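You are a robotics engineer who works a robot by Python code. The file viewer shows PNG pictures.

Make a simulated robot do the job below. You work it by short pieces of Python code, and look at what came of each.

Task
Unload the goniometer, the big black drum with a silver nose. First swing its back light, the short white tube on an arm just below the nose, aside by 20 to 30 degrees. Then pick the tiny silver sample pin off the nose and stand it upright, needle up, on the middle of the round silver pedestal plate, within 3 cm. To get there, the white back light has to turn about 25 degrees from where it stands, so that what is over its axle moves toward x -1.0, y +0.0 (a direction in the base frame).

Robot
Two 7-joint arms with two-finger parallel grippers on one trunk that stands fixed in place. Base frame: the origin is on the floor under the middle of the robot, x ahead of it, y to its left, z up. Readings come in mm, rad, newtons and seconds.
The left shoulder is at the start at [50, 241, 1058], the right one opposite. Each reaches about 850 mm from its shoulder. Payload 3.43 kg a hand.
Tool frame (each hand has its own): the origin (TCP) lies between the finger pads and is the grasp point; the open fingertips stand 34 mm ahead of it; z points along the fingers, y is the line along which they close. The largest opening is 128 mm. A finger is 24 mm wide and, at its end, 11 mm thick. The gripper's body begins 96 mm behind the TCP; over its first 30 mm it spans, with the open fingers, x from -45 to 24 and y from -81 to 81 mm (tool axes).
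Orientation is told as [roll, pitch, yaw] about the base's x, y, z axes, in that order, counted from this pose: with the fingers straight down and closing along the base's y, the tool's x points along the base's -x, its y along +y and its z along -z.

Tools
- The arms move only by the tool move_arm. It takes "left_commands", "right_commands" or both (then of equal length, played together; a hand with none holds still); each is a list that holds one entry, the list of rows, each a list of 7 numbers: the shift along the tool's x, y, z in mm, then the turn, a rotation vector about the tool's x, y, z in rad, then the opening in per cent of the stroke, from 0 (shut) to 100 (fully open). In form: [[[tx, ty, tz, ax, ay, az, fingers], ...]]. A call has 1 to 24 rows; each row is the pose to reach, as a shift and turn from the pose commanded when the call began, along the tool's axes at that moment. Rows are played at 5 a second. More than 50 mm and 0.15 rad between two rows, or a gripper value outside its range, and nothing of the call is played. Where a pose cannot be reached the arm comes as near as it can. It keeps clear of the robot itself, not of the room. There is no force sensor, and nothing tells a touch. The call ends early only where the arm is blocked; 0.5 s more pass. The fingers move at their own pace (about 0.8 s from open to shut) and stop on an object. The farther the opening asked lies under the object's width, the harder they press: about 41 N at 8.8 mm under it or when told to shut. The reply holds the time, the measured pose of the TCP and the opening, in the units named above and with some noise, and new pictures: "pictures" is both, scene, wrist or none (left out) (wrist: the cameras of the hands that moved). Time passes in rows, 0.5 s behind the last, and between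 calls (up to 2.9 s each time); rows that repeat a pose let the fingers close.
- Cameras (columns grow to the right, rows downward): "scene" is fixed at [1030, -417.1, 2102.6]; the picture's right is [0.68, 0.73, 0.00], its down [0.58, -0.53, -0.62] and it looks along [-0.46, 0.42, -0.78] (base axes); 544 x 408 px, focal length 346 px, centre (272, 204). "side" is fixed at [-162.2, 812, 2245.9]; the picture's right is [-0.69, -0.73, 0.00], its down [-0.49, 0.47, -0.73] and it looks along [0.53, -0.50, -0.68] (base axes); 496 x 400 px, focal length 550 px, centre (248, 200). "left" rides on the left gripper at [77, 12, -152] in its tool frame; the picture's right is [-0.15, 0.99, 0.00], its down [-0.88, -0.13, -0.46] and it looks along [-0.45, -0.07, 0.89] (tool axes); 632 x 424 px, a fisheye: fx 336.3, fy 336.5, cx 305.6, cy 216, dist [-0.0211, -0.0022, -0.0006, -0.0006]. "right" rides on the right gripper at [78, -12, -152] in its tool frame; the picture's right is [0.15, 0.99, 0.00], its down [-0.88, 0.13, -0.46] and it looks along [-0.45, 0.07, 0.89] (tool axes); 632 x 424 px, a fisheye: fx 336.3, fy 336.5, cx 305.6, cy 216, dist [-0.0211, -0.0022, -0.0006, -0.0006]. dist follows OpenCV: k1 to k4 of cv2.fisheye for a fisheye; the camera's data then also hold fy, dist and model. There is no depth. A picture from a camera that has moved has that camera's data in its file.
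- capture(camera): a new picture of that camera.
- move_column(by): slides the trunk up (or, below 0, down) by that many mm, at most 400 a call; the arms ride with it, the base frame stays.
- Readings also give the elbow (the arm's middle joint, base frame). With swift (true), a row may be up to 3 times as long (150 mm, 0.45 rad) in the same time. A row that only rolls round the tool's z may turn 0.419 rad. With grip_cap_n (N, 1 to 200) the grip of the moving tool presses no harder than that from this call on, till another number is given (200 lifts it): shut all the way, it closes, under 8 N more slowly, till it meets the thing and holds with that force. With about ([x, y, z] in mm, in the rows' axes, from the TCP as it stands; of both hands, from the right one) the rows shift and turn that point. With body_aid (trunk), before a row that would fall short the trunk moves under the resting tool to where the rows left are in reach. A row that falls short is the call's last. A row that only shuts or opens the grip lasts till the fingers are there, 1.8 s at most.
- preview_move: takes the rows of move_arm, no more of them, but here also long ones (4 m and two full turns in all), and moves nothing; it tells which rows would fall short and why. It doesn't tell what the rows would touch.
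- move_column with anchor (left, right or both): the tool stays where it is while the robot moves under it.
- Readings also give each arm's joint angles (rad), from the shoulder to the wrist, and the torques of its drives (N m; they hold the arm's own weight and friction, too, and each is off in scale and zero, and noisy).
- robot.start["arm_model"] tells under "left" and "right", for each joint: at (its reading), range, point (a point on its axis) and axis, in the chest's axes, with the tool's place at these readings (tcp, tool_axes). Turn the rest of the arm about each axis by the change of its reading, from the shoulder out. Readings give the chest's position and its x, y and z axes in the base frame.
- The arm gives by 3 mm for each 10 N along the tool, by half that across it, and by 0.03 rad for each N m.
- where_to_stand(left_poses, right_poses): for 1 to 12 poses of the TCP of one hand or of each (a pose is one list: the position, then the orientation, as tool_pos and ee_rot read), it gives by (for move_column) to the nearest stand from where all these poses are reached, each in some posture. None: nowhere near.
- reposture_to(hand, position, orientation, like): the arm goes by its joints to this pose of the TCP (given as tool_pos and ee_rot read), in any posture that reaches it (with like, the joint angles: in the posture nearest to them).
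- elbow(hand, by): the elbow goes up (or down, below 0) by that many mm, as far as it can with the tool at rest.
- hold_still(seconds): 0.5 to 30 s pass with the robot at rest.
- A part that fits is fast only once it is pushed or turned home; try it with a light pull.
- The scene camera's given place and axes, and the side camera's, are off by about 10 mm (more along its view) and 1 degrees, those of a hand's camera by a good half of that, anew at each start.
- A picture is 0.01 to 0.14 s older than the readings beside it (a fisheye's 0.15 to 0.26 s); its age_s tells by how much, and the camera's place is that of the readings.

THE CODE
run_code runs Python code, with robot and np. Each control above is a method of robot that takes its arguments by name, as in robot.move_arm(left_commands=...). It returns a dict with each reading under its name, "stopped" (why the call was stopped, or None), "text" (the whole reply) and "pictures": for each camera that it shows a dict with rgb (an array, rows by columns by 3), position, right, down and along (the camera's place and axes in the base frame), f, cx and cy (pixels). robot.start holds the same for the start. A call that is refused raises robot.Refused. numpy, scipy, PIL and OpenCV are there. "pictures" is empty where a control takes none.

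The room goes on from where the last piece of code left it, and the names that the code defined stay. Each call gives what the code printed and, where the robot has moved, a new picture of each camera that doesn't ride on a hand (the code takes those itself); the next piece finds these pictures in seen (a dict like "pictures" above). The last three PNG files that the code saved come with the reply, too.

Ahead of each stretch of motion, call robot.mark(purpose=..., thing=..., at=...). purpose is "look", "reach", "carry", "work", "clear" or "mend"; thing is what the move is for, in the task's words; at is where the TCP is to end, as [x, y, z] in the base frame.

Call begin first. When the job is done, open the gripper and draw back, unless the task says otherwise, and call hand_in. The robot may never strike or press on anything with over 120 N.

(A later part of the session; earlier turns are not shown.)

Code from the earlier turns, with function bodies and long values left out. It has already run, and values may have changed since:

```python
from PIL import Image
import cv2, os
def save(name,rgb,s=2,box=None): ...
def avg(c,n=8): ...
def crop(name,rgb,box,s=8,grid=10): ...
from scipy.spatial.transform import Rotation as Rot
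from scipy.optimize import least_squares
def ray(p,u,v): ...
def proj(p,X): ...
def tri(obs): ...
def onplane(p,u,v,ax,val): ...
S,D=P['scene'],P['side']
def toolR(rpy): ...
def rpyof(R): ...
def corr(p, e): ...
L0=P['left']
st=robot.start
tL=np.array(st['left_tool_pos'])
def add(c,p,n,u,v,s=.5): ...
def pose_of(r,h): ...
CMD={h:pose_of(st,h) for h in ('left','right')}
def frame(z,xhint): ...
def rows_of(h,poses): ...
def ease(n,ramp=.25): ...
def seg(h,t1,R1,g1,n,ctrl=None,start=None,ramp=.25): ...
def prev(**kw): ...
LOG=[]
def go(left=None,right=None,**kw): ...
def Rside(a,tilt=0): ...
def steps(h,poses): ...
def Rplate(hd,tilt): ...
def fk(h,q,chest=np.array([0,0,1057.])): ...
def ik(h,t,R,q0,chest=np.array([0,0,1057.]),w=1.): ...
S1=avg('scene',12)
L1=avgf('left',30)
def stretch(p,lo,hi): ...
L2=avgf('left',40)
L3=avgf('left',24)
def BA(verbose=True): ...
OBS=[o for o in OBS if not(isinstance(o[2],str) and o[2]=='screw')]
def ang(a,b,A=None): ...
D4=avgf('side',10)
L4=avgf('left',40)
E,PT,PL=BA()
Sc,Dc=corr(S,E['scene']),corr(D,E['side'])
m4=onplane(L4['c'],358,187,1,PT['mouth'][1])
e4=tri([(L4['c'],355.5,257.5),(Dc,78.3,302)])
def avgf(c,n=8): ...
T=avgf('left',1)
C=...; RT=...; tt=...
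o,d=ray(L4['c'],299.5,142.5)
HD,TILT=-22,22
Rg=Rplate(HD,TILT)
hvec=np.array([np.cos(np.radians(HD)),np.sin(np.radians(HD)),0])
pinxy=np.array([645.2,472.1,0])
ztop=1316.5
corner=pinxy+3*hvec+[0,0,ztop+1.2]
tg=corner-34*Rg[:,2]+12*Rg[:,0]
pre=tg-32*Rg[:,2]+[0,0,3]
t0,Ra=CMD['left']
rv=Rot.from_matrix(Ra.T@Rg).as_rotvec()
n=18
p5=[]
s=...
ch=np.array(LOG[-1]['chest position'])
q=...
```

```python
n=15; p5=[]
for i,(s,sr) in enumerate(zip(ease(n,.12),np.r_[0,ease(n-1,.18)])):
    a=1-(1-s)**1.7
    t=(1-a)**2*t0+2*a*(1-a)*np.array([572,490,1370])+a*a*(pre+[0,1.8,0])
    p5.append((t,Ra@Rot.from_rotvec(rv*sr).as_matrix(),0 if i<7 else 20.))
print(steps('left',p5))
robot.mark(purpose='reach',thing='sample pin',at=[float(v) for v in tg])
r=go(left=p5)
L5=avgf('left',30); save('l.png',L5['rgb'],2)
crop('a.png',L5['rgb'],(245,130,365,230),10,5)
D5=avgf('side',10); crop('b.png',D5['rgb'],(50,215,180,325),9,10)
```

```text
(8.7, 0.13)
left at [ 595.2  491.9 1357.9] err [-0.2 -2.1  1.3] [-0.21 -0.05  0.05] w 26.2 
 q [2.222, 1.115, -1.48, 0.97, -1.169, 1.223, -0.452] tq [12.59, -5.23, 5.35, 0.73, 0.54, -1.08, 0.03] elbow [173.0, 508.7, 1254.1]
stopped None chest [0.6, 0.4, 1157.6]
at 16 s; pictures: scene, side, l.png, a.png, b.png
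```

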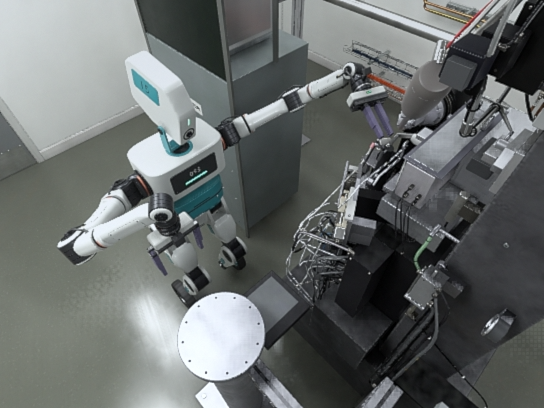

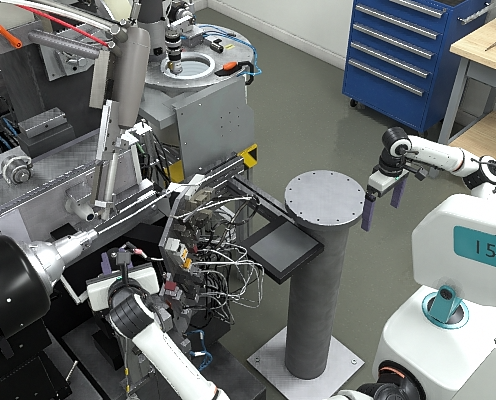

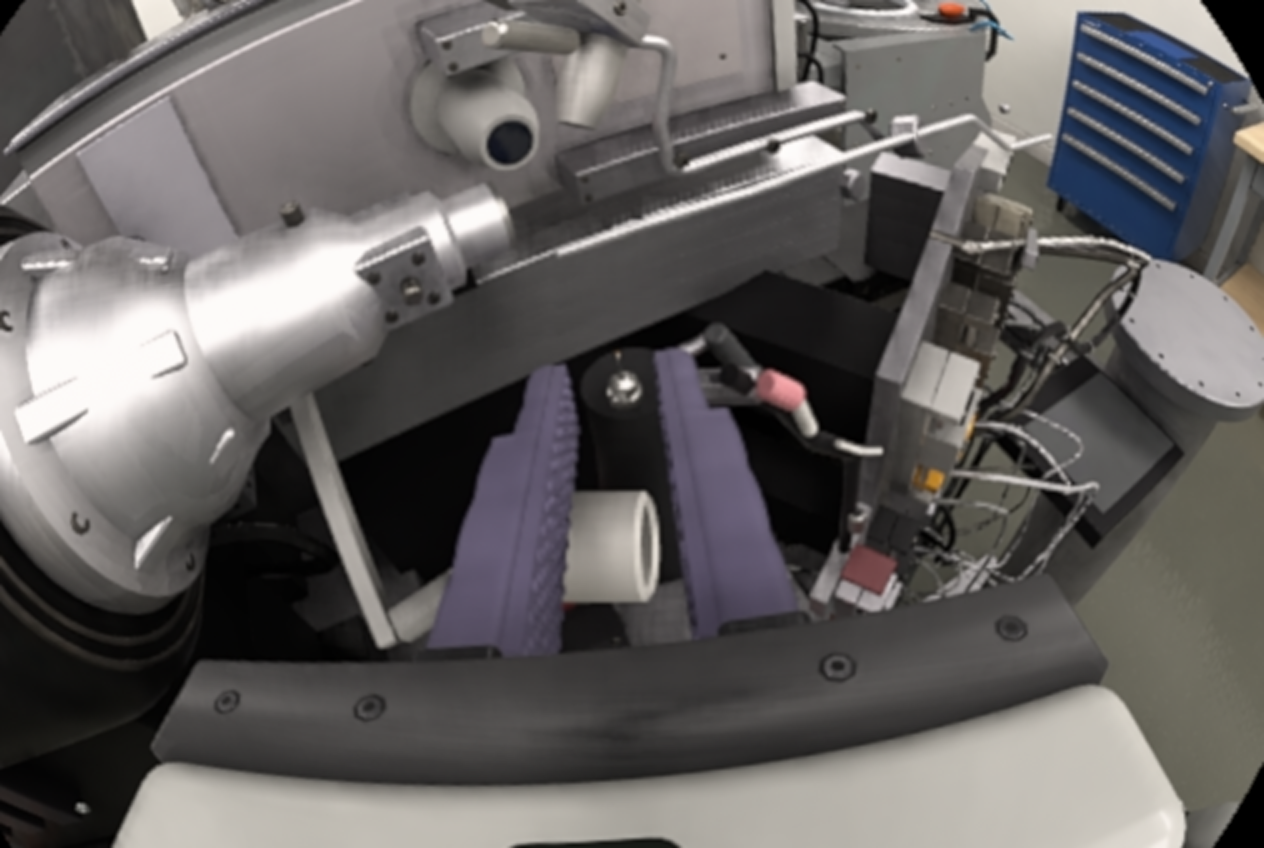

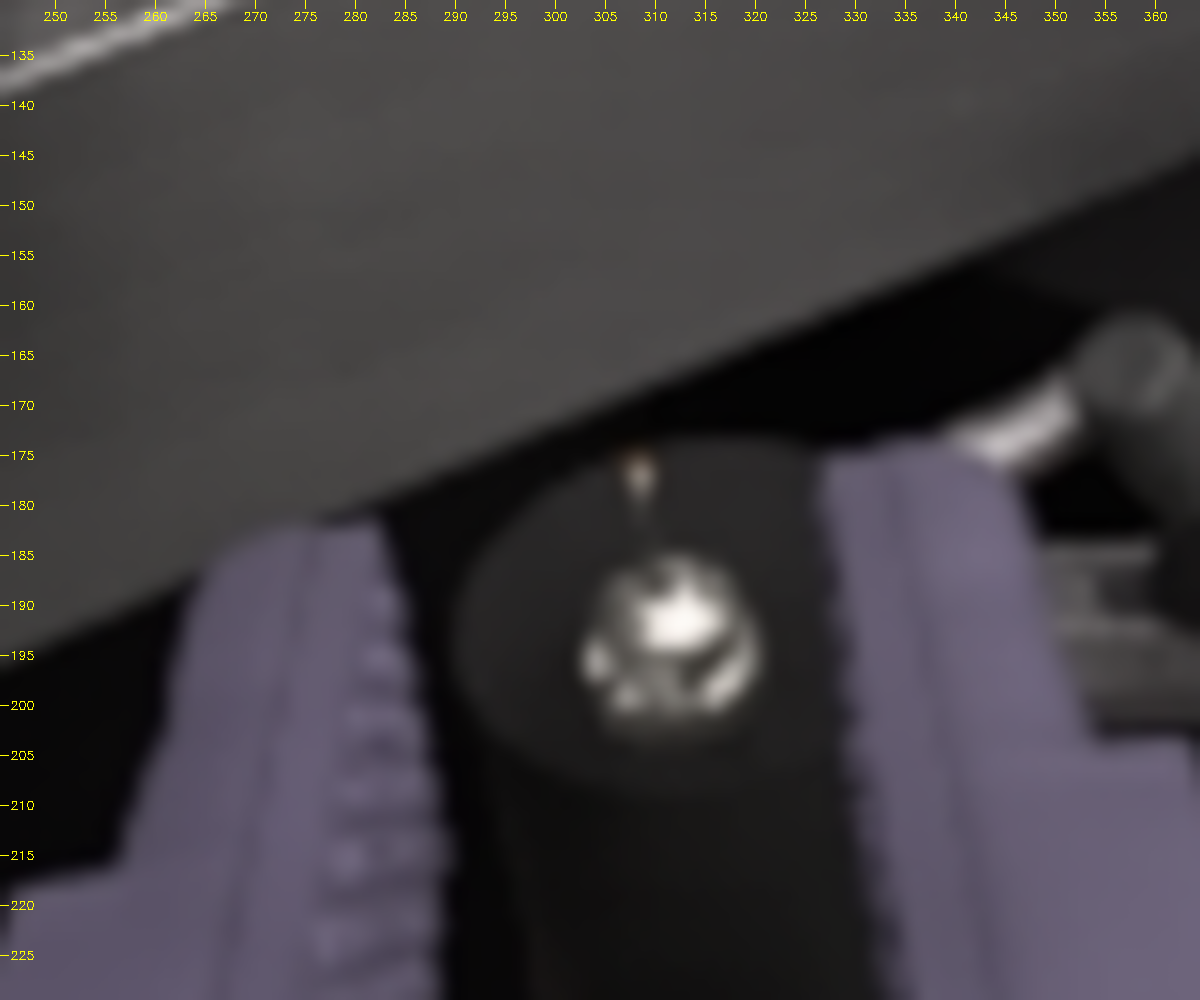

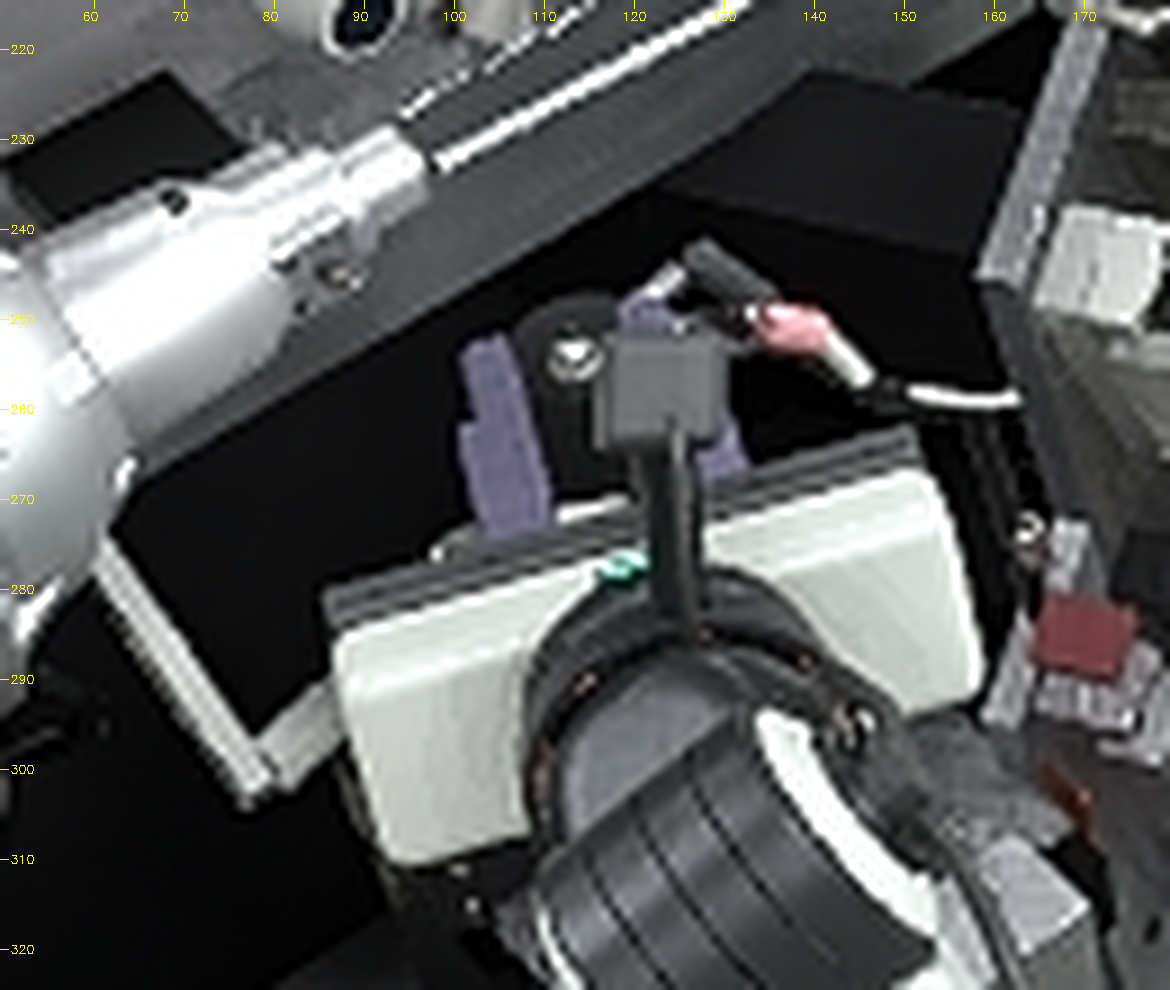

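```python
crop('a.png',L5['rgb'],(125,50,285,175),8,10)
crop('b.png',stretch(L5,40,220),(545,120,632,215),11,5)
crop('c.png',stretch(L5,0,160),(285,165,345,215),18,5)
L5c=corr(L5,E['left'])
for n in ('lens','tip','pin','blk','bh1','hole','pink','ctip'): print(n,proj(L5c,PT[n]).round(1))
for a in range(0,360,30): print(a,proj(L5c,PL[:3]+PL[3]*np.array([np.cos(np.radians(a)),np.sin(np.radians(a)),0])).round(1))
```

```text
lens [250.9  74.1]
tip [302.3 179.4]
pin [306.7 195.3]
blk [203.6 147. ]
bh1 [205.2 131.5]
hole [143.2 109.1]
pink [383.2 198.3]
ctip [358.8 189.5]
0 [561.3 139. ]
30 [556.  148.5]
60 [560.8 164. ]
90 [575.5 181.6]
120 [595.4 195.5]
150 [613.7 200.7]
180 [625.1 195.9]
210 [627.3 183.6]
240 [620.8 167.9]
270 [607.7 153. ]
300 [591.  141.9]
330 [574.2 136.8]
at 16 s; pictures: a.png, b.png, c.png
```

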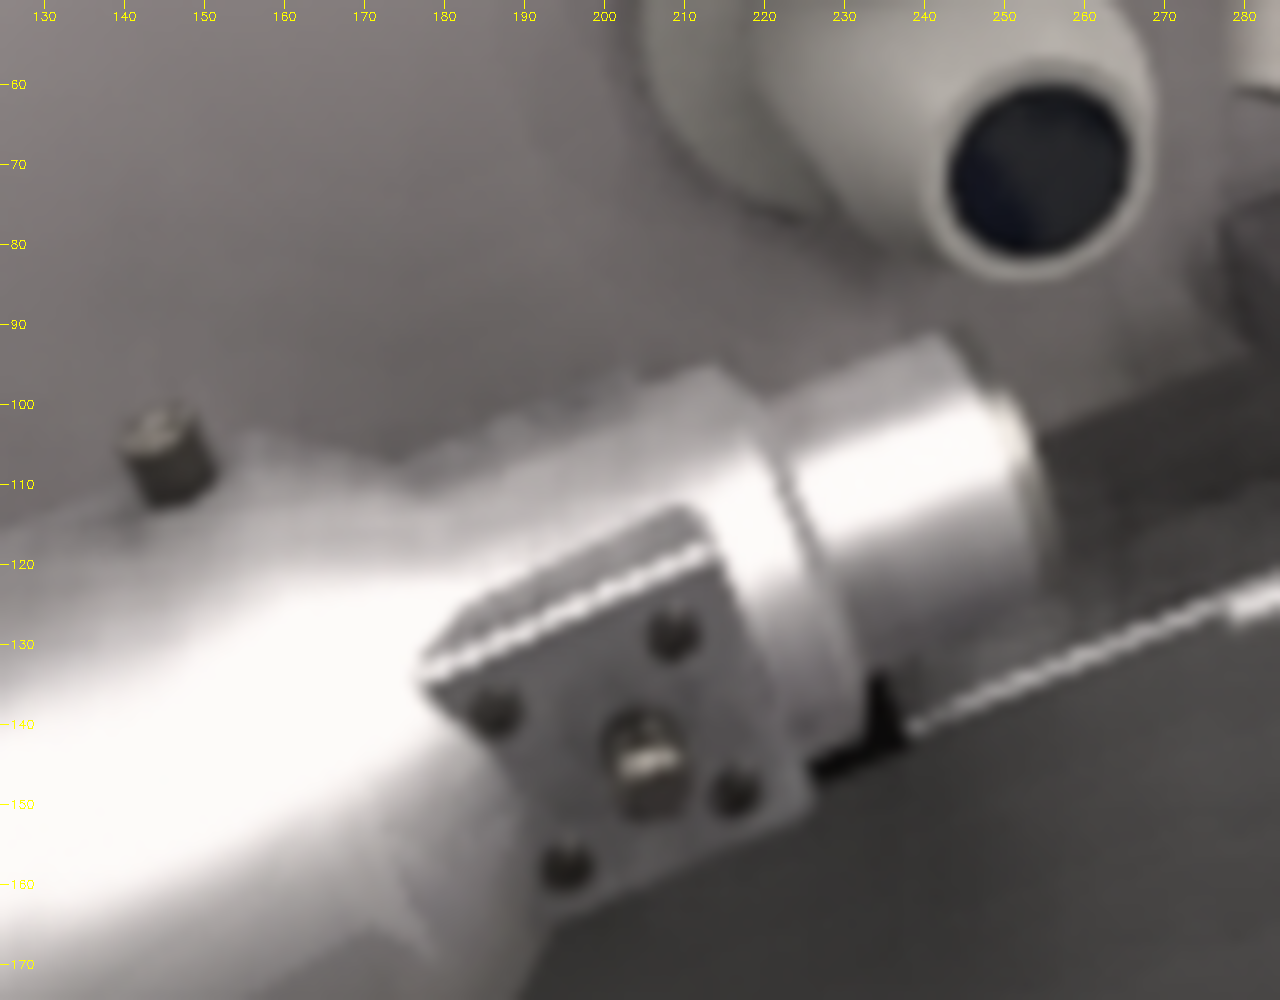

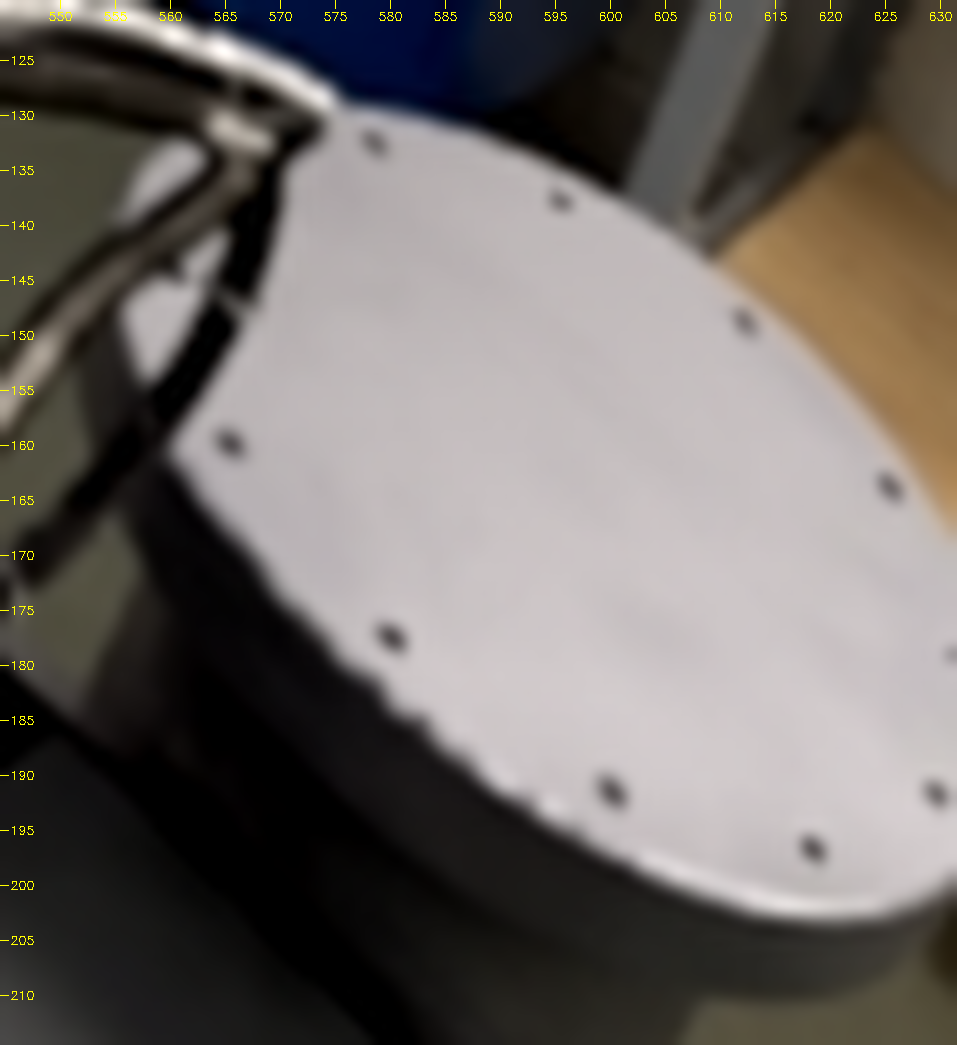

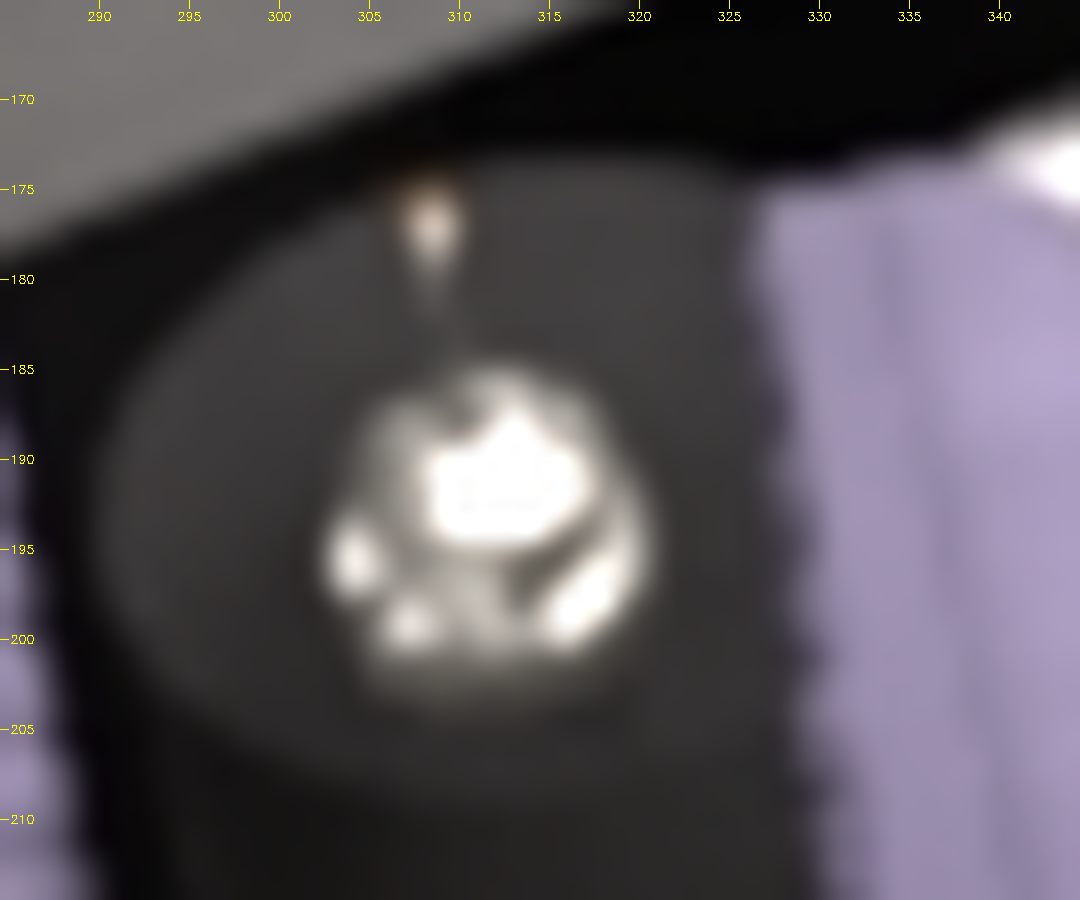

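```python
MC=np.array([[-0.1478,0.989,0],[-0.8803,-0.1315,-0.4565],[-0.4512,-0.0673,0.8898]]).T; U,_,Vt=np.linalg.svd(MC); MC=U@Vt
MP=np.array([77.4,11.7,-152.4])
def tool_of(p):
    C=np.array([p['right'],p['down'],p['along']]).T; U,_,Vt=np.linalg.svd(C); R=U@Vt@MC.T; return np.array(p['position'])-R@MP,R
def fp(p,x): t,R=tool_of(p); return t+R@np.array(x,float)
OBS=[o for o in OBS if not(o[0]=='left' and isinstance(o[2],np.ndarray))]
add('left',L0,fp(L0,[12,-64,34]),203.7,193.8,.7); add('left',L0,fp(L0,[12,64,34]),407.8,165.3,.7)
add('left',L0,fp(L0,[-12,-64,34]),213.3,226,2); add('left',L0,fp(L0,[-12,64,34]),408.5,200,2)
add('left',L2,fp(L2,[12,0,34]),304,178.5,.6)
add('left',L5,fp(L5,[12,-13,34]),282.4,181,.6); add('left',L5,fp(L5,[12,13,34]),326.6,174.7,.6)
# start pose of the left hand from its camera, as the one reading was noisy
tL2,RL2=tool_of(L0)
OBS=[(o[0],o[1],o[2]-tL+tL2,*o[3:]) if (isinstance(o[2],np.ndarray) and o[0] in('scene','side') and abs(o[2][2]-1210)<3) else o for o in OBS]
for n,u,v,s in [('lens',254.3,70.5,.5),('tip',308.5,176.8,.4),('pin',311.4,193,.8),('blk',205.5,145.5,1),('bh1',208.6,128.7,.4),('hole',145,105,1),('pink',390.5,195,1)]: add('left',L5,n,u,v,s)
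for a,(u,v) in {60:(565.3,159.8),90:(580,177.4),120:(600.1,191.5),150:(618.4,196.7),180:(629.6,191.7),240:(625.4,163.7),270:(612.2,148.8),300:(595.5,137.7),330:(578.6,132.4)}.items(): add('left',L5,('h',a),u,v,.4)
add('left',L1,'bh2',288.2,140.6,.5); add('left',L3,'bh2',234.8,194.3,.5); add('left',L4,'bh2',204.7,203.8,.5); add('left',L5,'bh2',216.5,148.5,.4)
add('left',L1,'bh3',289.5,149.8,.5); add('left',L3,'bh3',238.3,205.2,.5); add('left',L4,'bh3',209.3,215,.5); add('left',L5,'bh3',195.3,157.8,.4)
E,PT,PL=BA()
def true_tool(p):
    # tool pose that belongs to the fitted camera pose of picture p
    nom=dict(p); q=corr(p,E['left']); t,R=tool_of(p)
    Cq=np.array([q['right'],q['down'],q['along']]).T; Cc=np.array([p['c']['right'],p['c']['down'],p['c']['along']]).T
    Q=Cc@Cq.T; return p['c']['position']+Q@(t-q['position']),Q@R
for p,rr in ((L1,LOG[0]),(L2,LOG[1]),(L3,LOG[2]),(L4,LOG[3]),(L5,LOG[4])):
    print(true_tool(p)[0].round(1),tool_of(p)[0].round(1),rr['left_tool_pos'])
t5,R5=true_tool(L5); print('pin in tool',R5.T@(PT['pin']-t5),'tip',R5.T@(PT['tip']-t5))
for u,v,n in [(297.5,128,'post top'),(290,128.5,'flange top'),(283,130,'cyl top'),(277,131,'cone top'),(259.5,134.3,'tip'),(299.5,142.5,'post edge')]:
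    o,d=ray(L4['c'],u,v); s=((PT['pin']-o)[:2]@d[:2])/(d[:2]@d[:2]); print(n,(o+s*d).round(1))
```

```text
scene [-3.9 -4.1 -2.1] [0.75 0.08 1.34] [4.5 6.3 4.4]
side [-3.1  7.8 -3.6] [0.39 0.   0.35] [3.7 3.2 4.2]
left [-0.3 -4.9 -5.3] [-0.5  -0.17  0.05] [0.6 0.6 0.9]
right [6.6 3.3 0.6] [ 0.08 -0.5   0.03] [1.3 0.9 1.3]
pic 0 [ 0.2  0.7 -0.2] [-0.05  0.09 -0.09]
pic 1 [-0.1 -0.  -0. ] [ 0.02 -0.05 -0.  ]
pic 2 [ 0.5 -0.7 -0.3] [0.29 0.04 0.08]
pic 3 [ 1.1  0.1 -1. ] [ 0.01  0.04 -0.  ]
pic 4 [-0.7  0.3  0.2] [-0.1   0.01 -0.05]
pic 5 [-0.2  0.9  0.1] [-0.03 -0.02 -0.04]
pic 6 [ 0.  -0.1  0.5] [-0.11 -0.28  0.27]
plate [ 640.78 -288.45 1031.58  118.09   -0.  ] [1.96 2.34 2.08 0.45 0.  ]
axle [ 723.   585.  1338.4] [4.1 3.9 1.1]
b1 [ 484.1 -441.2   35.6] [ 3.6  5.6 11. ]
b2 [ 484.8 -134.    32.6] [ 4.1  4.3 16. ]
b3 [ 793.2 -134.    32.1] [ 7.   5.5 15.8]
bh1 [ 643.9  521.2 1403.8] [0.9 0.7 0.6]
bh2 [ 643.8  521.2 1390.1] [0.9 0.7 0.6]
bh3 [ 643.7  534.  1390.2] [0.9 0.8 0.6]
blk [ 641.3  525.7 1396.9] [1.  0.9 0.7]
ctip [ 615.9  445.7 1341.7] [2.  1.5 0.7]
cube [ 628.2  528.8 1254.8] [2.6 2.  2.3]
d1 [ 580.7  714.8 1439.1] [1.3 1.4 1.2]
d2 [ 574.1  713.9 1369.7] [1.3 1.5 1.2]
elbow [ 601.2  588.6 1336.7] [1.3 1.7 1.1]
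elbow3 [ 604.2  589.3 1306.4] [1.3 1.7 1.2]
hole [ 661.5  548.8 1424.2] [1.6 0.9 1. ]
lens [ 710.6  475.4 1396.9] [1.2 0.7 0.6]
mouth [ 595.   488.6 1349.4] [1.1 1.1 0.7]
mouth3 [ 596.8  489.9 1316.1] [4.3 5.1 1.8]
nose [ 661.3  494.1 1396.7] [1.4 1.1 0.6]
pin [ 644.6  472.  1325.4] [1.  0.7 0.7]
pink [ 610.6  429.1 1329.1] [0.9 0.7 0.6]
tip [ 644.9  471.9 1340.6] [0.9 0.7 0.6]
big left 6 [ 624.19526007  467.07246933 1356.56214703] [-1.3  0.4]
[ 471.   437.7 1403.9] [ 470.   438.8 1404.8] [470.8, 439.3, 1404.2]
[ 582.1  486.4 1390.9] [ 583.   487.1 1392. ] [582.1, 487.2, 1391.7]
[ 581.3  487.7 1348.8] [ 581.5  487.2 1348. ] [581.5, 488.8, 1347.8]
[ 585.1  488.9 1326.2] [ 585.8  488.2 1325.8] [585.4, 489.7, 1325.4]
[ 596.1  493.3 1357.7] [ 595.6  492.5 1358.1] [595.2, 491.9, 1357.9]
pin in tool [-10.05405323   1.86817811  61.17015755] tip [ 4.16241637  1.74172256 55.69113182]
post top [ 644.3  472.3 1318. ]
flange top [ 644.7  471.9 1322.6]
cyl top [ 644.6  472.  1327. ]
cone top [ 644.7  471.9 1330.7]
tip [ 644.7  471.8 1341.5]
post edge [ 638.5  479.2 1318.5]
at 16 s; pictures: none, as the robot has not moved
```

```python
def gam(p,hi=140,g=.8): return (255*np.clip(p['f32']/hi,0,1)**g).astype(np.uint8)
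crop('a.png',gam(L4),(255,60,335,150),12,5)
crop('b.png',gam(L3),(290,55,370,145),12,5)
crop('c.png',gam(L5,200),(325,150,405,225),13,5)
Dc=corr(D,E['side'])
for u,v in [(121,250.5),(121.5,255),(126,249.5),(127,254),(131,253),(120,248.3),(124.5,244.5)]:
    for z in (1310,1318,1324):
        X=onplane(Dc,u,v,2,z); print((u,v),X,'L3',proj(L3['c'],X).round(),'L4',proj(L4['c'],X).round(),'L5',proj(L5['c'],X).round())
```

```text
(121, 250.5) [ 654.6  447.3 1310. ] L3 [339.  77.] L4 [304.  83.] L5 [337. 186.]
(121, 250.5) [ 647.5  450.5 1318. ] L3 [330.  88.] L4 [294.  96.] L5 [337. 186.]
(121, 250.5) [ 642.2  452.9 1324. ] L3 [322.  97.] L4 [285. 105.] L5 [337. 186.]
(121.5, 255) [ 642.2  454.3 1310. ] L3 [345.  96.] L4 [310. 103.] L5 [337. 200.]
(121.5, 255) [ 635.2  457.4 1318. ] L3 [336. 108.] L4 [299. 117.] L5 [337. 200.]
(121.5, 255) [ 630.   459.8 1324. ] L3 [328. 118.] L4 [290. 127.] L5 [337. 200.]
(126, 249.5) [ 649.2  437.3 1310. ] L3 [342.  66.] L4 [305.  73.] L5 [352. 185.]
(126, 249.5) [ 642.2  440.6 1318. ] L3 [332.  78.] L4 [294.  85.] L5 [352. 185.]
(126, 249.5) [ 637.  443. 1324.] L3 [324.  87.] L4 [285.  96.] L5 [353. 185.]
(127, 254) [ 636.1  443.5 1310. ] L3 [349.  86.] L4 [311.  93.] L5 [354. 199.]
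(127, 254) [ 629.2  446.7 1318. ] L3 [339.  98.] L4 [299. 107.] L5 [354. 199.]
(127, 254) [ 624.   449.2 1324. ] L3 [331. 109.] L4 [291. 118.] L5 [355. 200.]
(131, 253) [ 632.3  435.2 1310. ] L3 [351.  76.] L4 [312.  83.] L5 [366. 198.]
(131, 253) [ 625.5  438.5 1318. ] L3 [341.  89.] L4 [300.  97.] L5 [367. 198.]
(131, 253) [ 620.3  440.9 1324. ] L3 [332.  99.] L4 [290. 109.] L5 [368. 198.]
(120, 248.3) [ 661.9  445.1 1310. ] L3 [336.  68.] L4 [302.  74.] L5 [335. 179.]
(120, 248.3) [ 654.8  448.3 1318. ] L3 [327.  79.] L4 [291.  86.] L5 [335. 179.]
(120, 248.3) [ 649.5  450.7 1324. ] L3 [319.  88.] L4 [283.  96.] L5 [335. 179.]
(124.5, 244.5) [ 664.7  430.9 1310. ] L3 [334.  47.] L4 [299.  52.] L5 [349. 171.]
(124.5, 244.5) [ 657.6  434.2 1318. ] L3 [325.  57.] L4 [288.  64.] L5 [349. 170.]
(124.5, 244.5) [ 652.3  436.7 1324. ] L3 [317.  66.] L4 [280.  73.] L5 [350. 169.]
at 16 s; pictures: a.png, b.png, c.png
```

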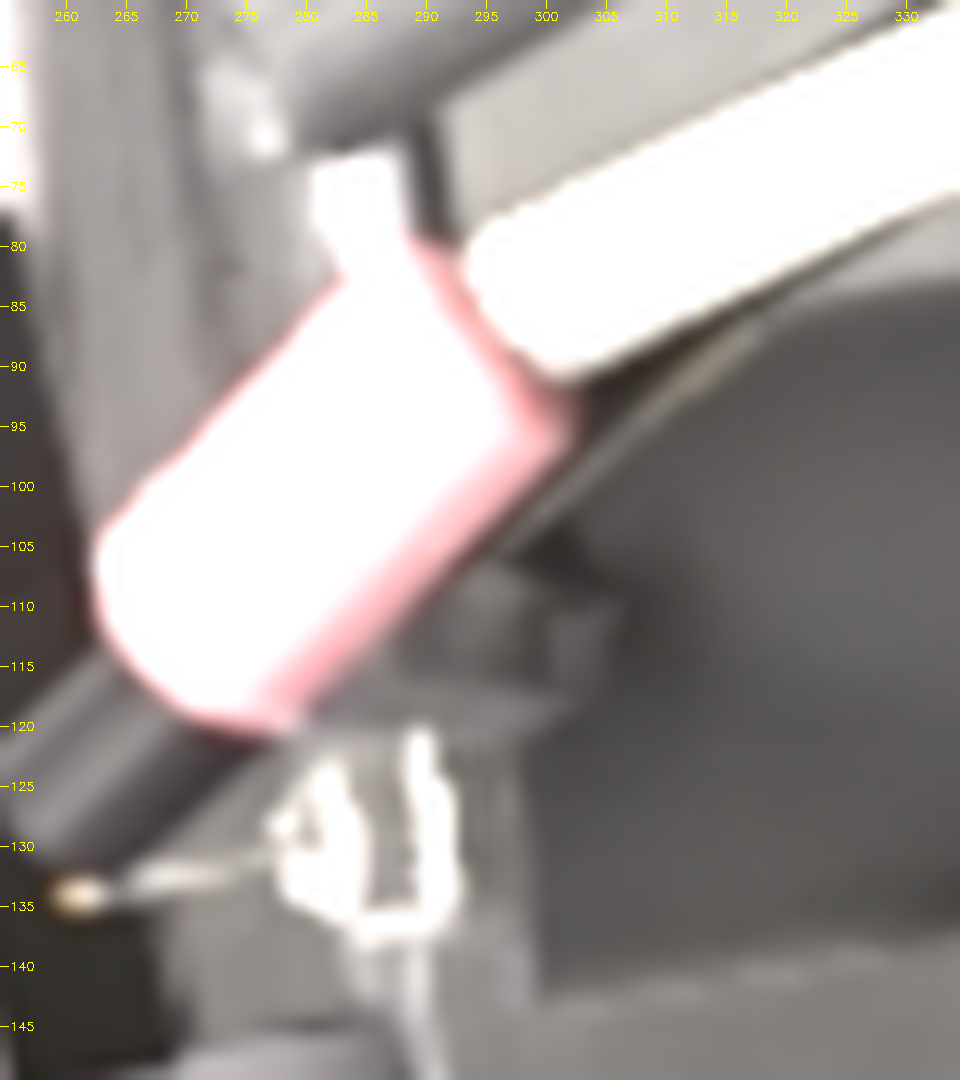

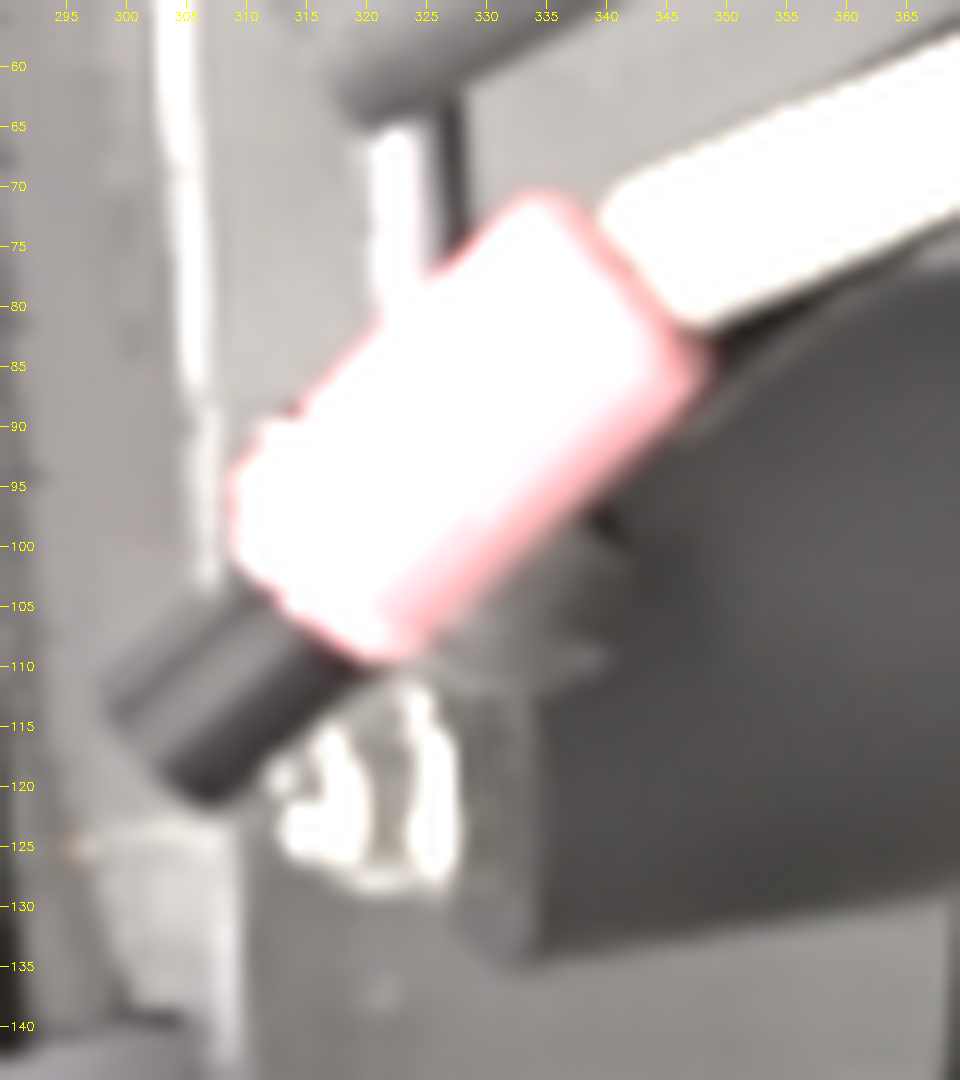

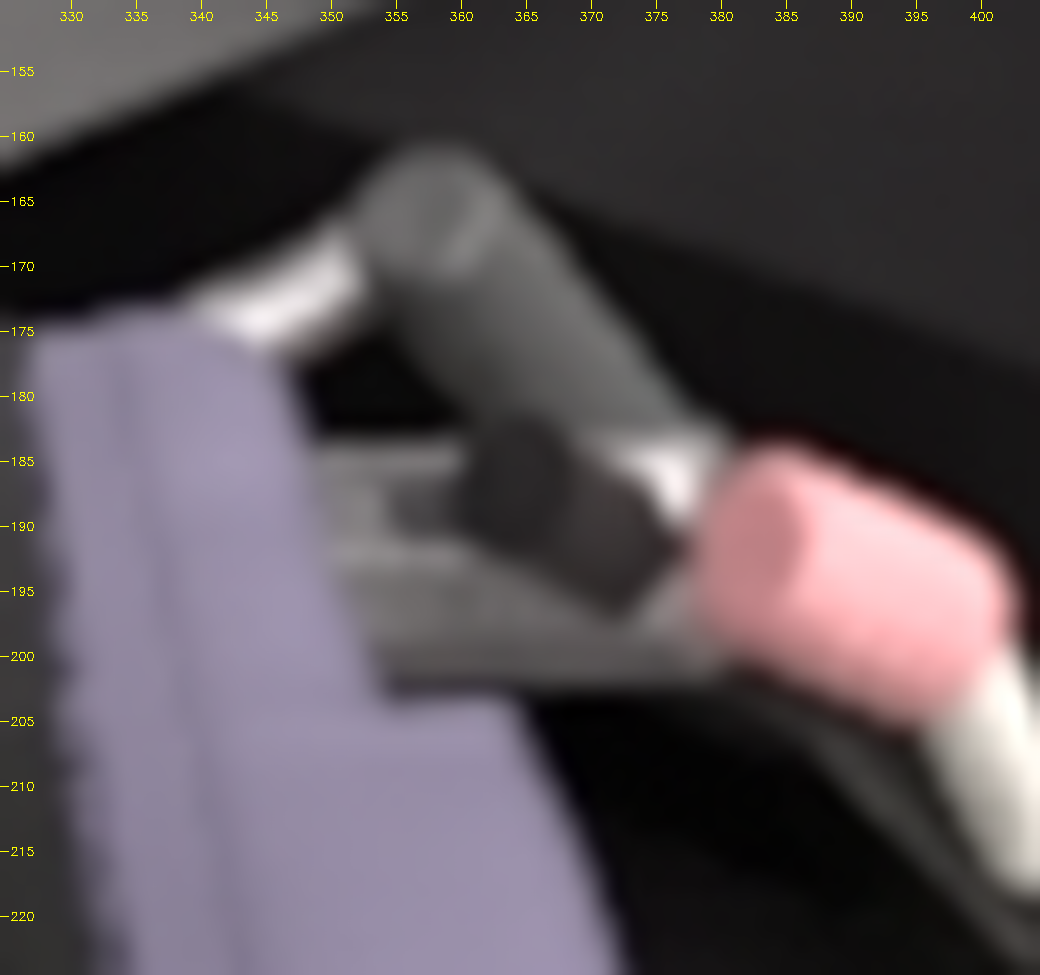

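```python
def cyl(B,T,r,n=24):
    B=np.array(B,float);T=np.array(T,float);d=(T-B)/np.linalg.norm(T-B);a=np.cross(d,[0,0,1.]); a=a/np.linalg.norm(a) if np.linalg.norm(a)>1e-6 else np.array([1.,0,0]);b=np.cross(a,d)
    th=np.linspace(0,2*np.pi,n+1); ring=r*(np.outer(np.cos(th),a)+np.outer(np.sin(th),b)); return B+ring,T+ring
def panel(p,cam,c,half,s,hi,shapes):
    box=[int(c[0]-half),int(c[1]-half),int(c[0]+half),int(c[1]+half)]
    im=cv2.resize(gam(p,hi)[box[1]:box[3],box[0]:box[2]],None,fx=s,fy=s,interpolation=cv2.INTER_CUBIC).copy()
    for rings,col in shapes:
        pts=[((proj(cam,X)-box[:2]+.5)*s).astype(np.int32) for X in rings]
        cv2.polylines(im,[pts[0]],True,col,1); cv2.polylines(im,[cv2.convexHull(np.vstack(pts))],True,col,1)
    return im
def sheet(shapes,name):
    c=np.array([638,457,1322.])
    Sc,Dc=corr(S,E['scene']),corr(D,E['side'])
    ims=[panel(p,p['c'],proj(p['c'],c),40,6,130,shapes) for p in (L2,L3,L4,L5)]+[panel(D4,Dc,proj(Dc,c),15,16,200,shapes),panel(S1,Sc,proj(Sc,c),15,16,200,shapes)]
    Image.fromarray(np.vstack([np.hstack(ims[:3]),np.hstack(ims[3:])])).save(name)
sheet([],'a.png')
sheet([(cyl([641,453,1318.6],[615,439,1335],6.5),(0,255,0)),(cyl([649,467,1318.3],[649,467,1290],16.5),(255,255,0)),(cyl([644.7,472,1318.5],[644.7,472,1322],6),(0,255,255))],'b.png')
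```

```text
Traceback (most recent call last):
  File "code27", line 17, in <module>
    sheet([],'a.png')
    ~~~~~^^^^^^^^^^^^
  File "code27", line 15, in sheet
    ims=[panel(p,p['c'],proj(p['c'],c),40,6,130,shapes) for p in (L2,L3,L4,L5)]+[panel(D4,Dc,proj(Dc,c),15,16,200,shapes),panel(S1,Sc,proj(Sc,c),15,16,200,shapes)]
                                                                                                                          ~~~~~^^^^^^^^^^^^^^^^^^^^^^^^^^^^^^^^^^^
  File "code27", line 7, in panel
    im=cv2.resize(gam(p,hi)[box[1]:box[3],box[0]:box[2]],None,fx=s,fy=s,interpolation=cv2.INTER_CUBIC).copy()
                  ~~~^^^^^^
  File "code26", line 2, in gam
    def gam(p,hi=140,g=.8): return (255*np.clip(p['f32']/hi,0,1)**g).astype(np.uint8)
                                                ~^^^^^^^
KeyError: 'f32'
at 16 s; pictures: none, as the robot has not moved
```

```python
S1['f32']=S1['rgb'].astype(float)
sheet([],'a.png')
sheet([(cyl([641,453,1318.6],[615,439,1335],6.5),(0,255,0)),(cyl([649,467,1318.3],[649,467,1290],16.5),(255,255,0)),(cyl([644.7,472,1318.5],[644.7,472,1322],6),(0,255,255))],'b.png')
```

```text
at 16 s; pictures: a.png, b.png
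```

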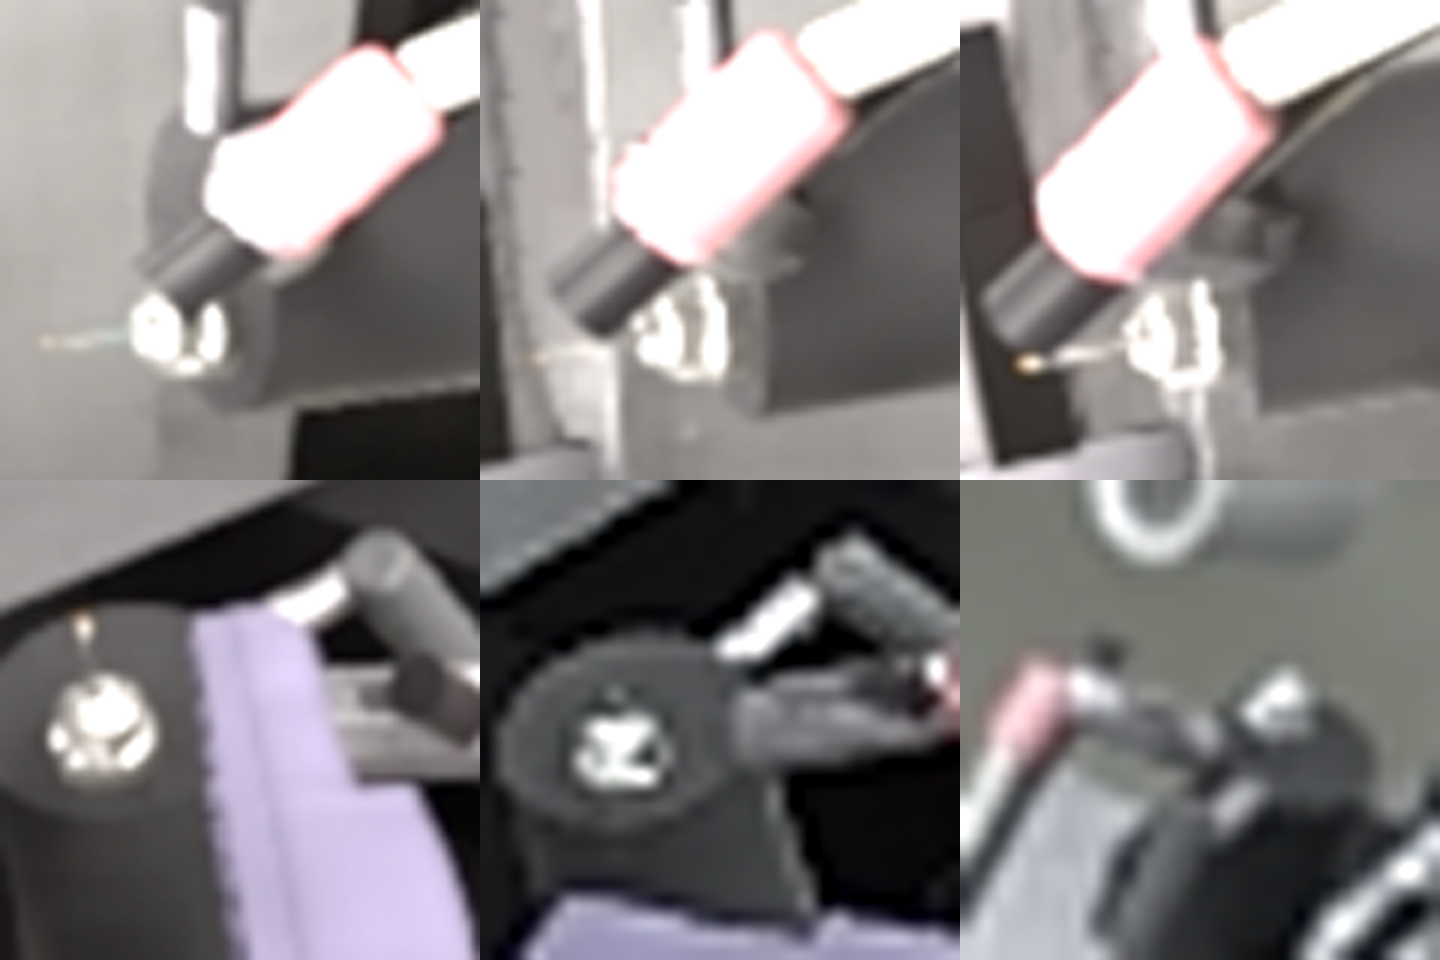

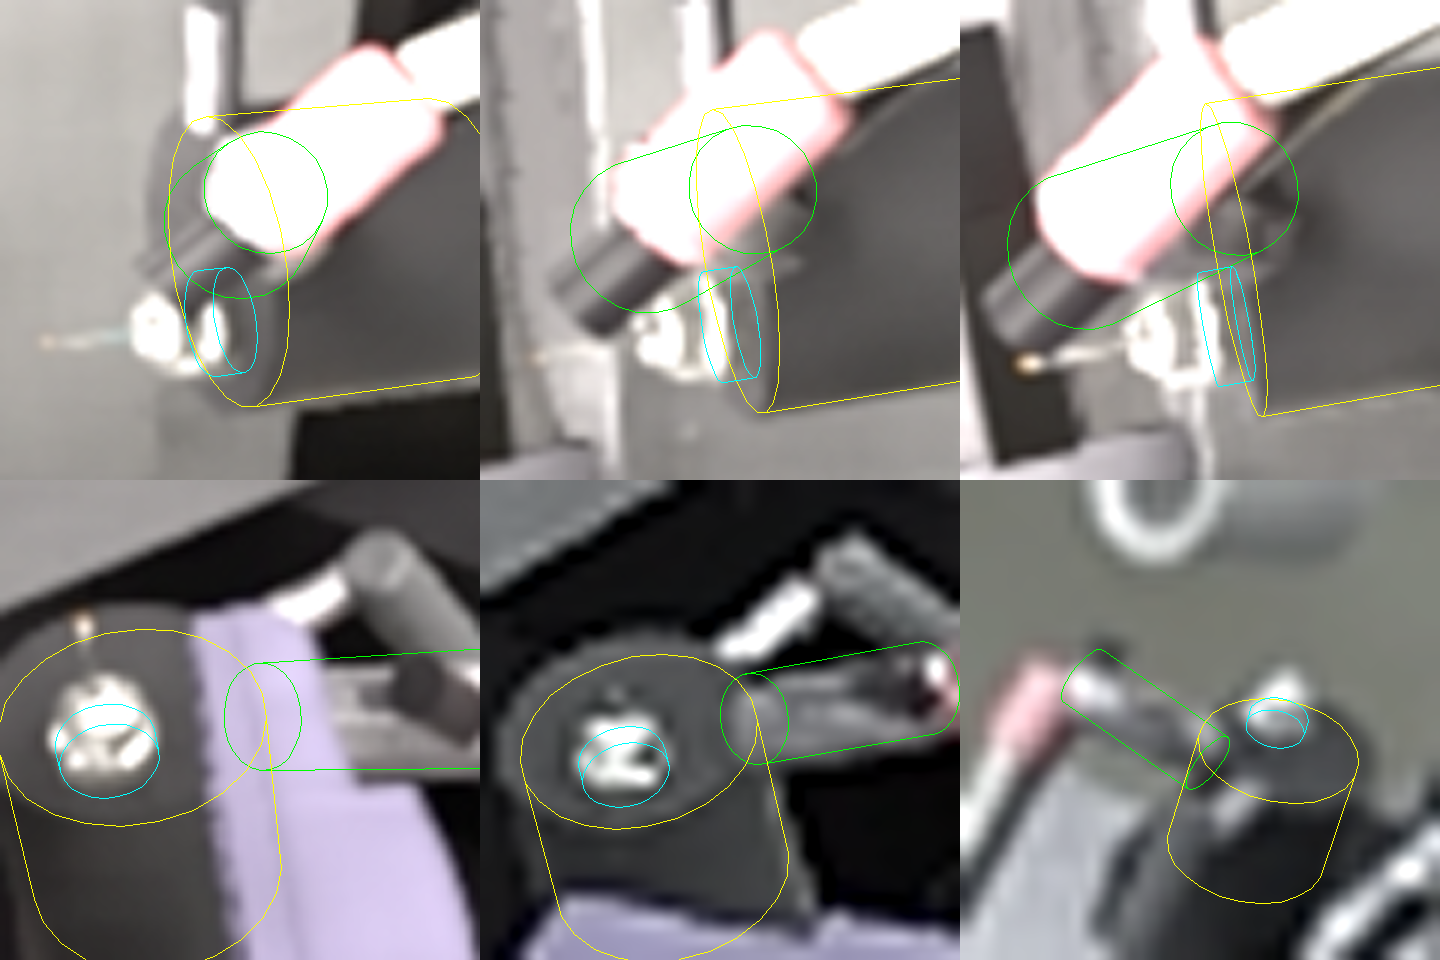

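```python
c=np.array([638,457,1322.]); Dc=corr(D,E['side'])
def frompanel(cam,half,s,pts,off):
    cc=proj(cam,c); b=np.array([int(cc[0]-half),int(cc[1]-half)]); return (np.array(pts,float)-off)/s-.5+b
rim=[(L2['c'],frompanel(L2['c'],40,6,[(148,190),(153,150),(165,118),(272,320),(270,360),(258,397)],[0,0])),
     (L3['c'],frompanel(L3['c'],40,6,[(767,330),(768,370),(762,405)],[480,0])),
     (L4['c'],frompanel(L4['c'],40,6,[(1250,330),(1255,380),(1260,410)],[960,0])),
     (L5['c'],np.array([(290,193),(292.5,185),(298,179),(306,174.8),(315,173),(324,173.3),(293,202),(299,206.5),(311,209),(320,208),(327,205.5)])),
     (Dc,frompanel(Dc,15,16,[(500,740),(540,668),(620,635),(700,648),(700,790),(620,822),(540,808)],[480,480]))]
th=np.linspace(0,2*np.pi,720)
def f(x):
    X=x[:3]+x[3]*np.c_[np.cos(th),np.sin(th),0*th]; r=[]
    for cam,pts in rim:
        q=proj(cam,X); r+=list(np.sqrt(((q[None]-pts[:,None])**2).sum(-1).min(1)+.04))
    return np.array(r)
s=least_squares(f,[649,467,1319.5,17],diff_step=1e-4); print(s.x.round(2),s.fun.round(1))
px,py=644.7,472
sheet([(cyl(s.x[:3],s.x[:3]-[0,0,20],s.x[3]),(255,255,0)),(cyl([px,py,s.x[2]],[px,py,1322.6],6),(0,255,255)),(cyl([px,py,1322.6],[px,py,1327.3],4.85),(255,0,255)),(cyl([640,454.5,1319],[613,439,1329],5.5),(0,255,0))],'b.png')
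```

```text
[ 651.61  467.41 1319.22   18.09] [0.2 0.4 0.6 0.9 0.4 0.2 0.2 0.2 0.2 0.3 0.3 0.7 0.3 0.2 0.3 0.4 0.4 0.7
 0.2 0.3 0.2 0.2 0.3 0.4 0.2 0.2 0.4 0.4 0.2 0.3]
at 16 s; pictures: b.png
```

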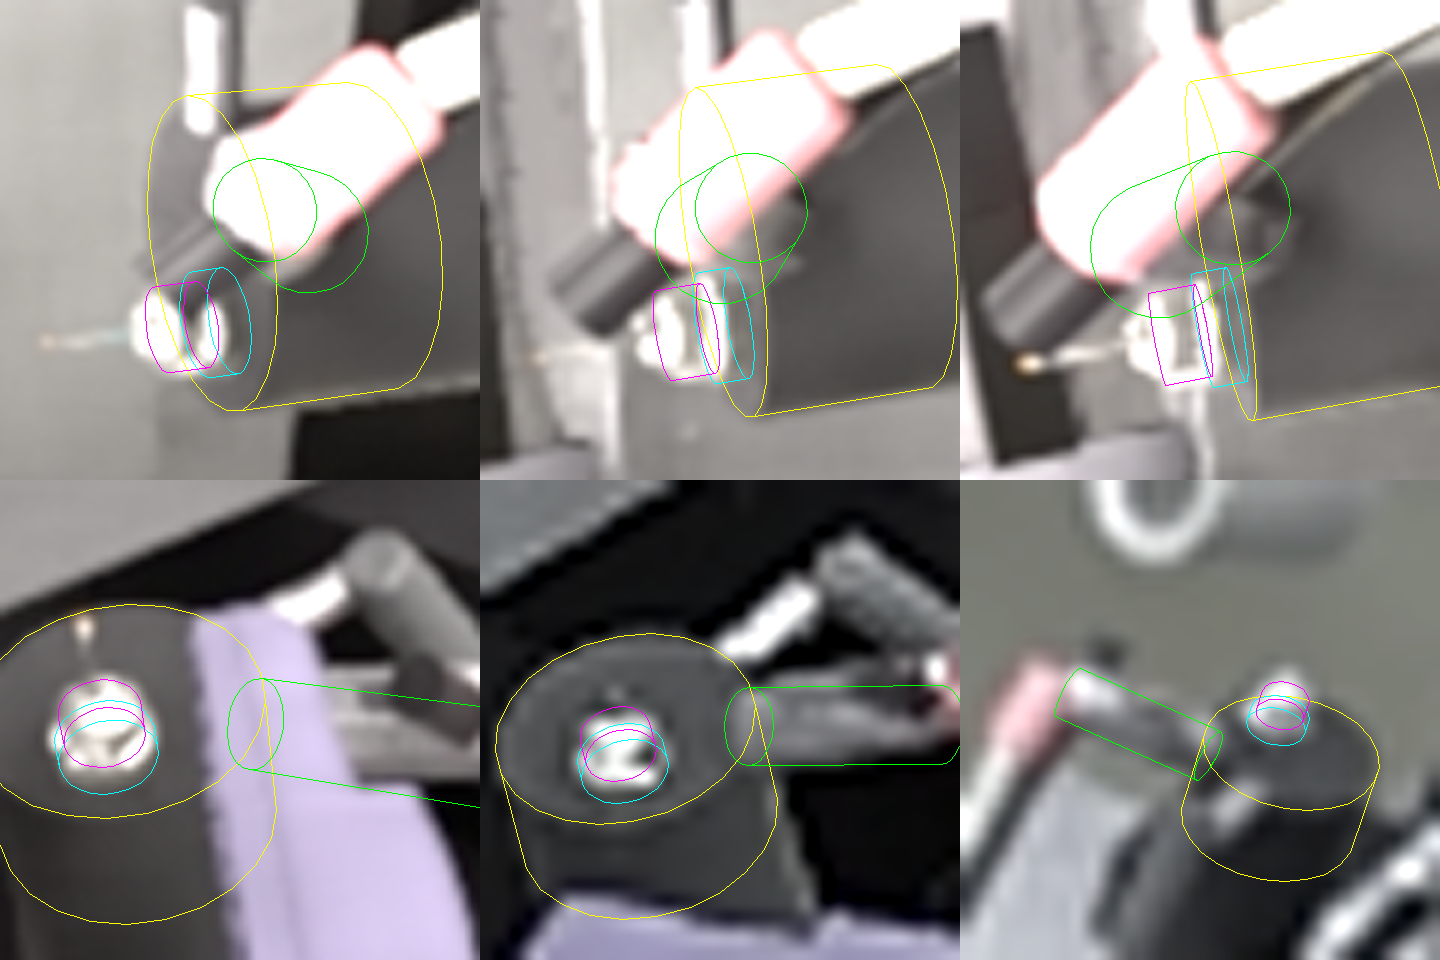

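```python
def corner_of(t,R): return t+R@np.array([-12,0,34.])
def aim(pic,corner_goal,Rcmd_goal):
    # commanded TCP that puts the fingertips' lower corner at corner_goal (fitted frame), from the offset seen in pic
    tt,Rt=true_tool(pic); off=corner_of(tt,Rt)-corner_of(*CMD['left']); print('corner now',corner_of(tt,Rt).round(1),'offset to command',off.round(1))
    return corner_goal-off-Rcmd_goal@np.array([-12,0,34.])
HD=-28; Rg=Rplate(HD,22); hvec=np.array([np.cos(np.radians(HD)),np.sin(np.radians(HD)),0])
pinxy=np.array([644.7,472.0,0])
cg=pinxy+2.5*hvec+[0,0,1322.7]
c1=cg-11*Rg[:,2]+[0,0,1.5]
t6=aim(L5,c1,Rg)
p6=[(t,R,12.5) for t,R,g in seg('left',t6,Rg,12.5,6)]
pv=prev(left=p6+[(t6+11*Rg[:,2]-[0,0,1.5],Rg,12.5)])
if 'every row is in reach' in pv['text']:
    r=go(left=p6)
    L6=avgf('left',30); save('l.png',L6['rgb'],2)
    crop('a.png',gam(L6,220),(265,155,385,235),11,5)
```

```text
corner now [ 621.2  483.3 1333.8] offset to command [ 0.8 -0.6  1.1]
{'left': (11.6, 0.023)}
every row is in reach
left at [ 614.1  487.7 1349.9] err [ 0.8 -1.2 -1.2] [-0.21  0.1   0.34] w 16.2 
 q [2.166, 1.018, -1.442, 0.766, -1.072, 1.292, -0.632] tq [13.61, -4.74, 4.51, 1.22, 0.65, -1.14, 0.14] elbow [197.2, 493.7, 1259.8]
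stopped None chest [0.5, 0.4, 1157.6]
at 17 s; pictures: scene, side, l.png, a.png
```

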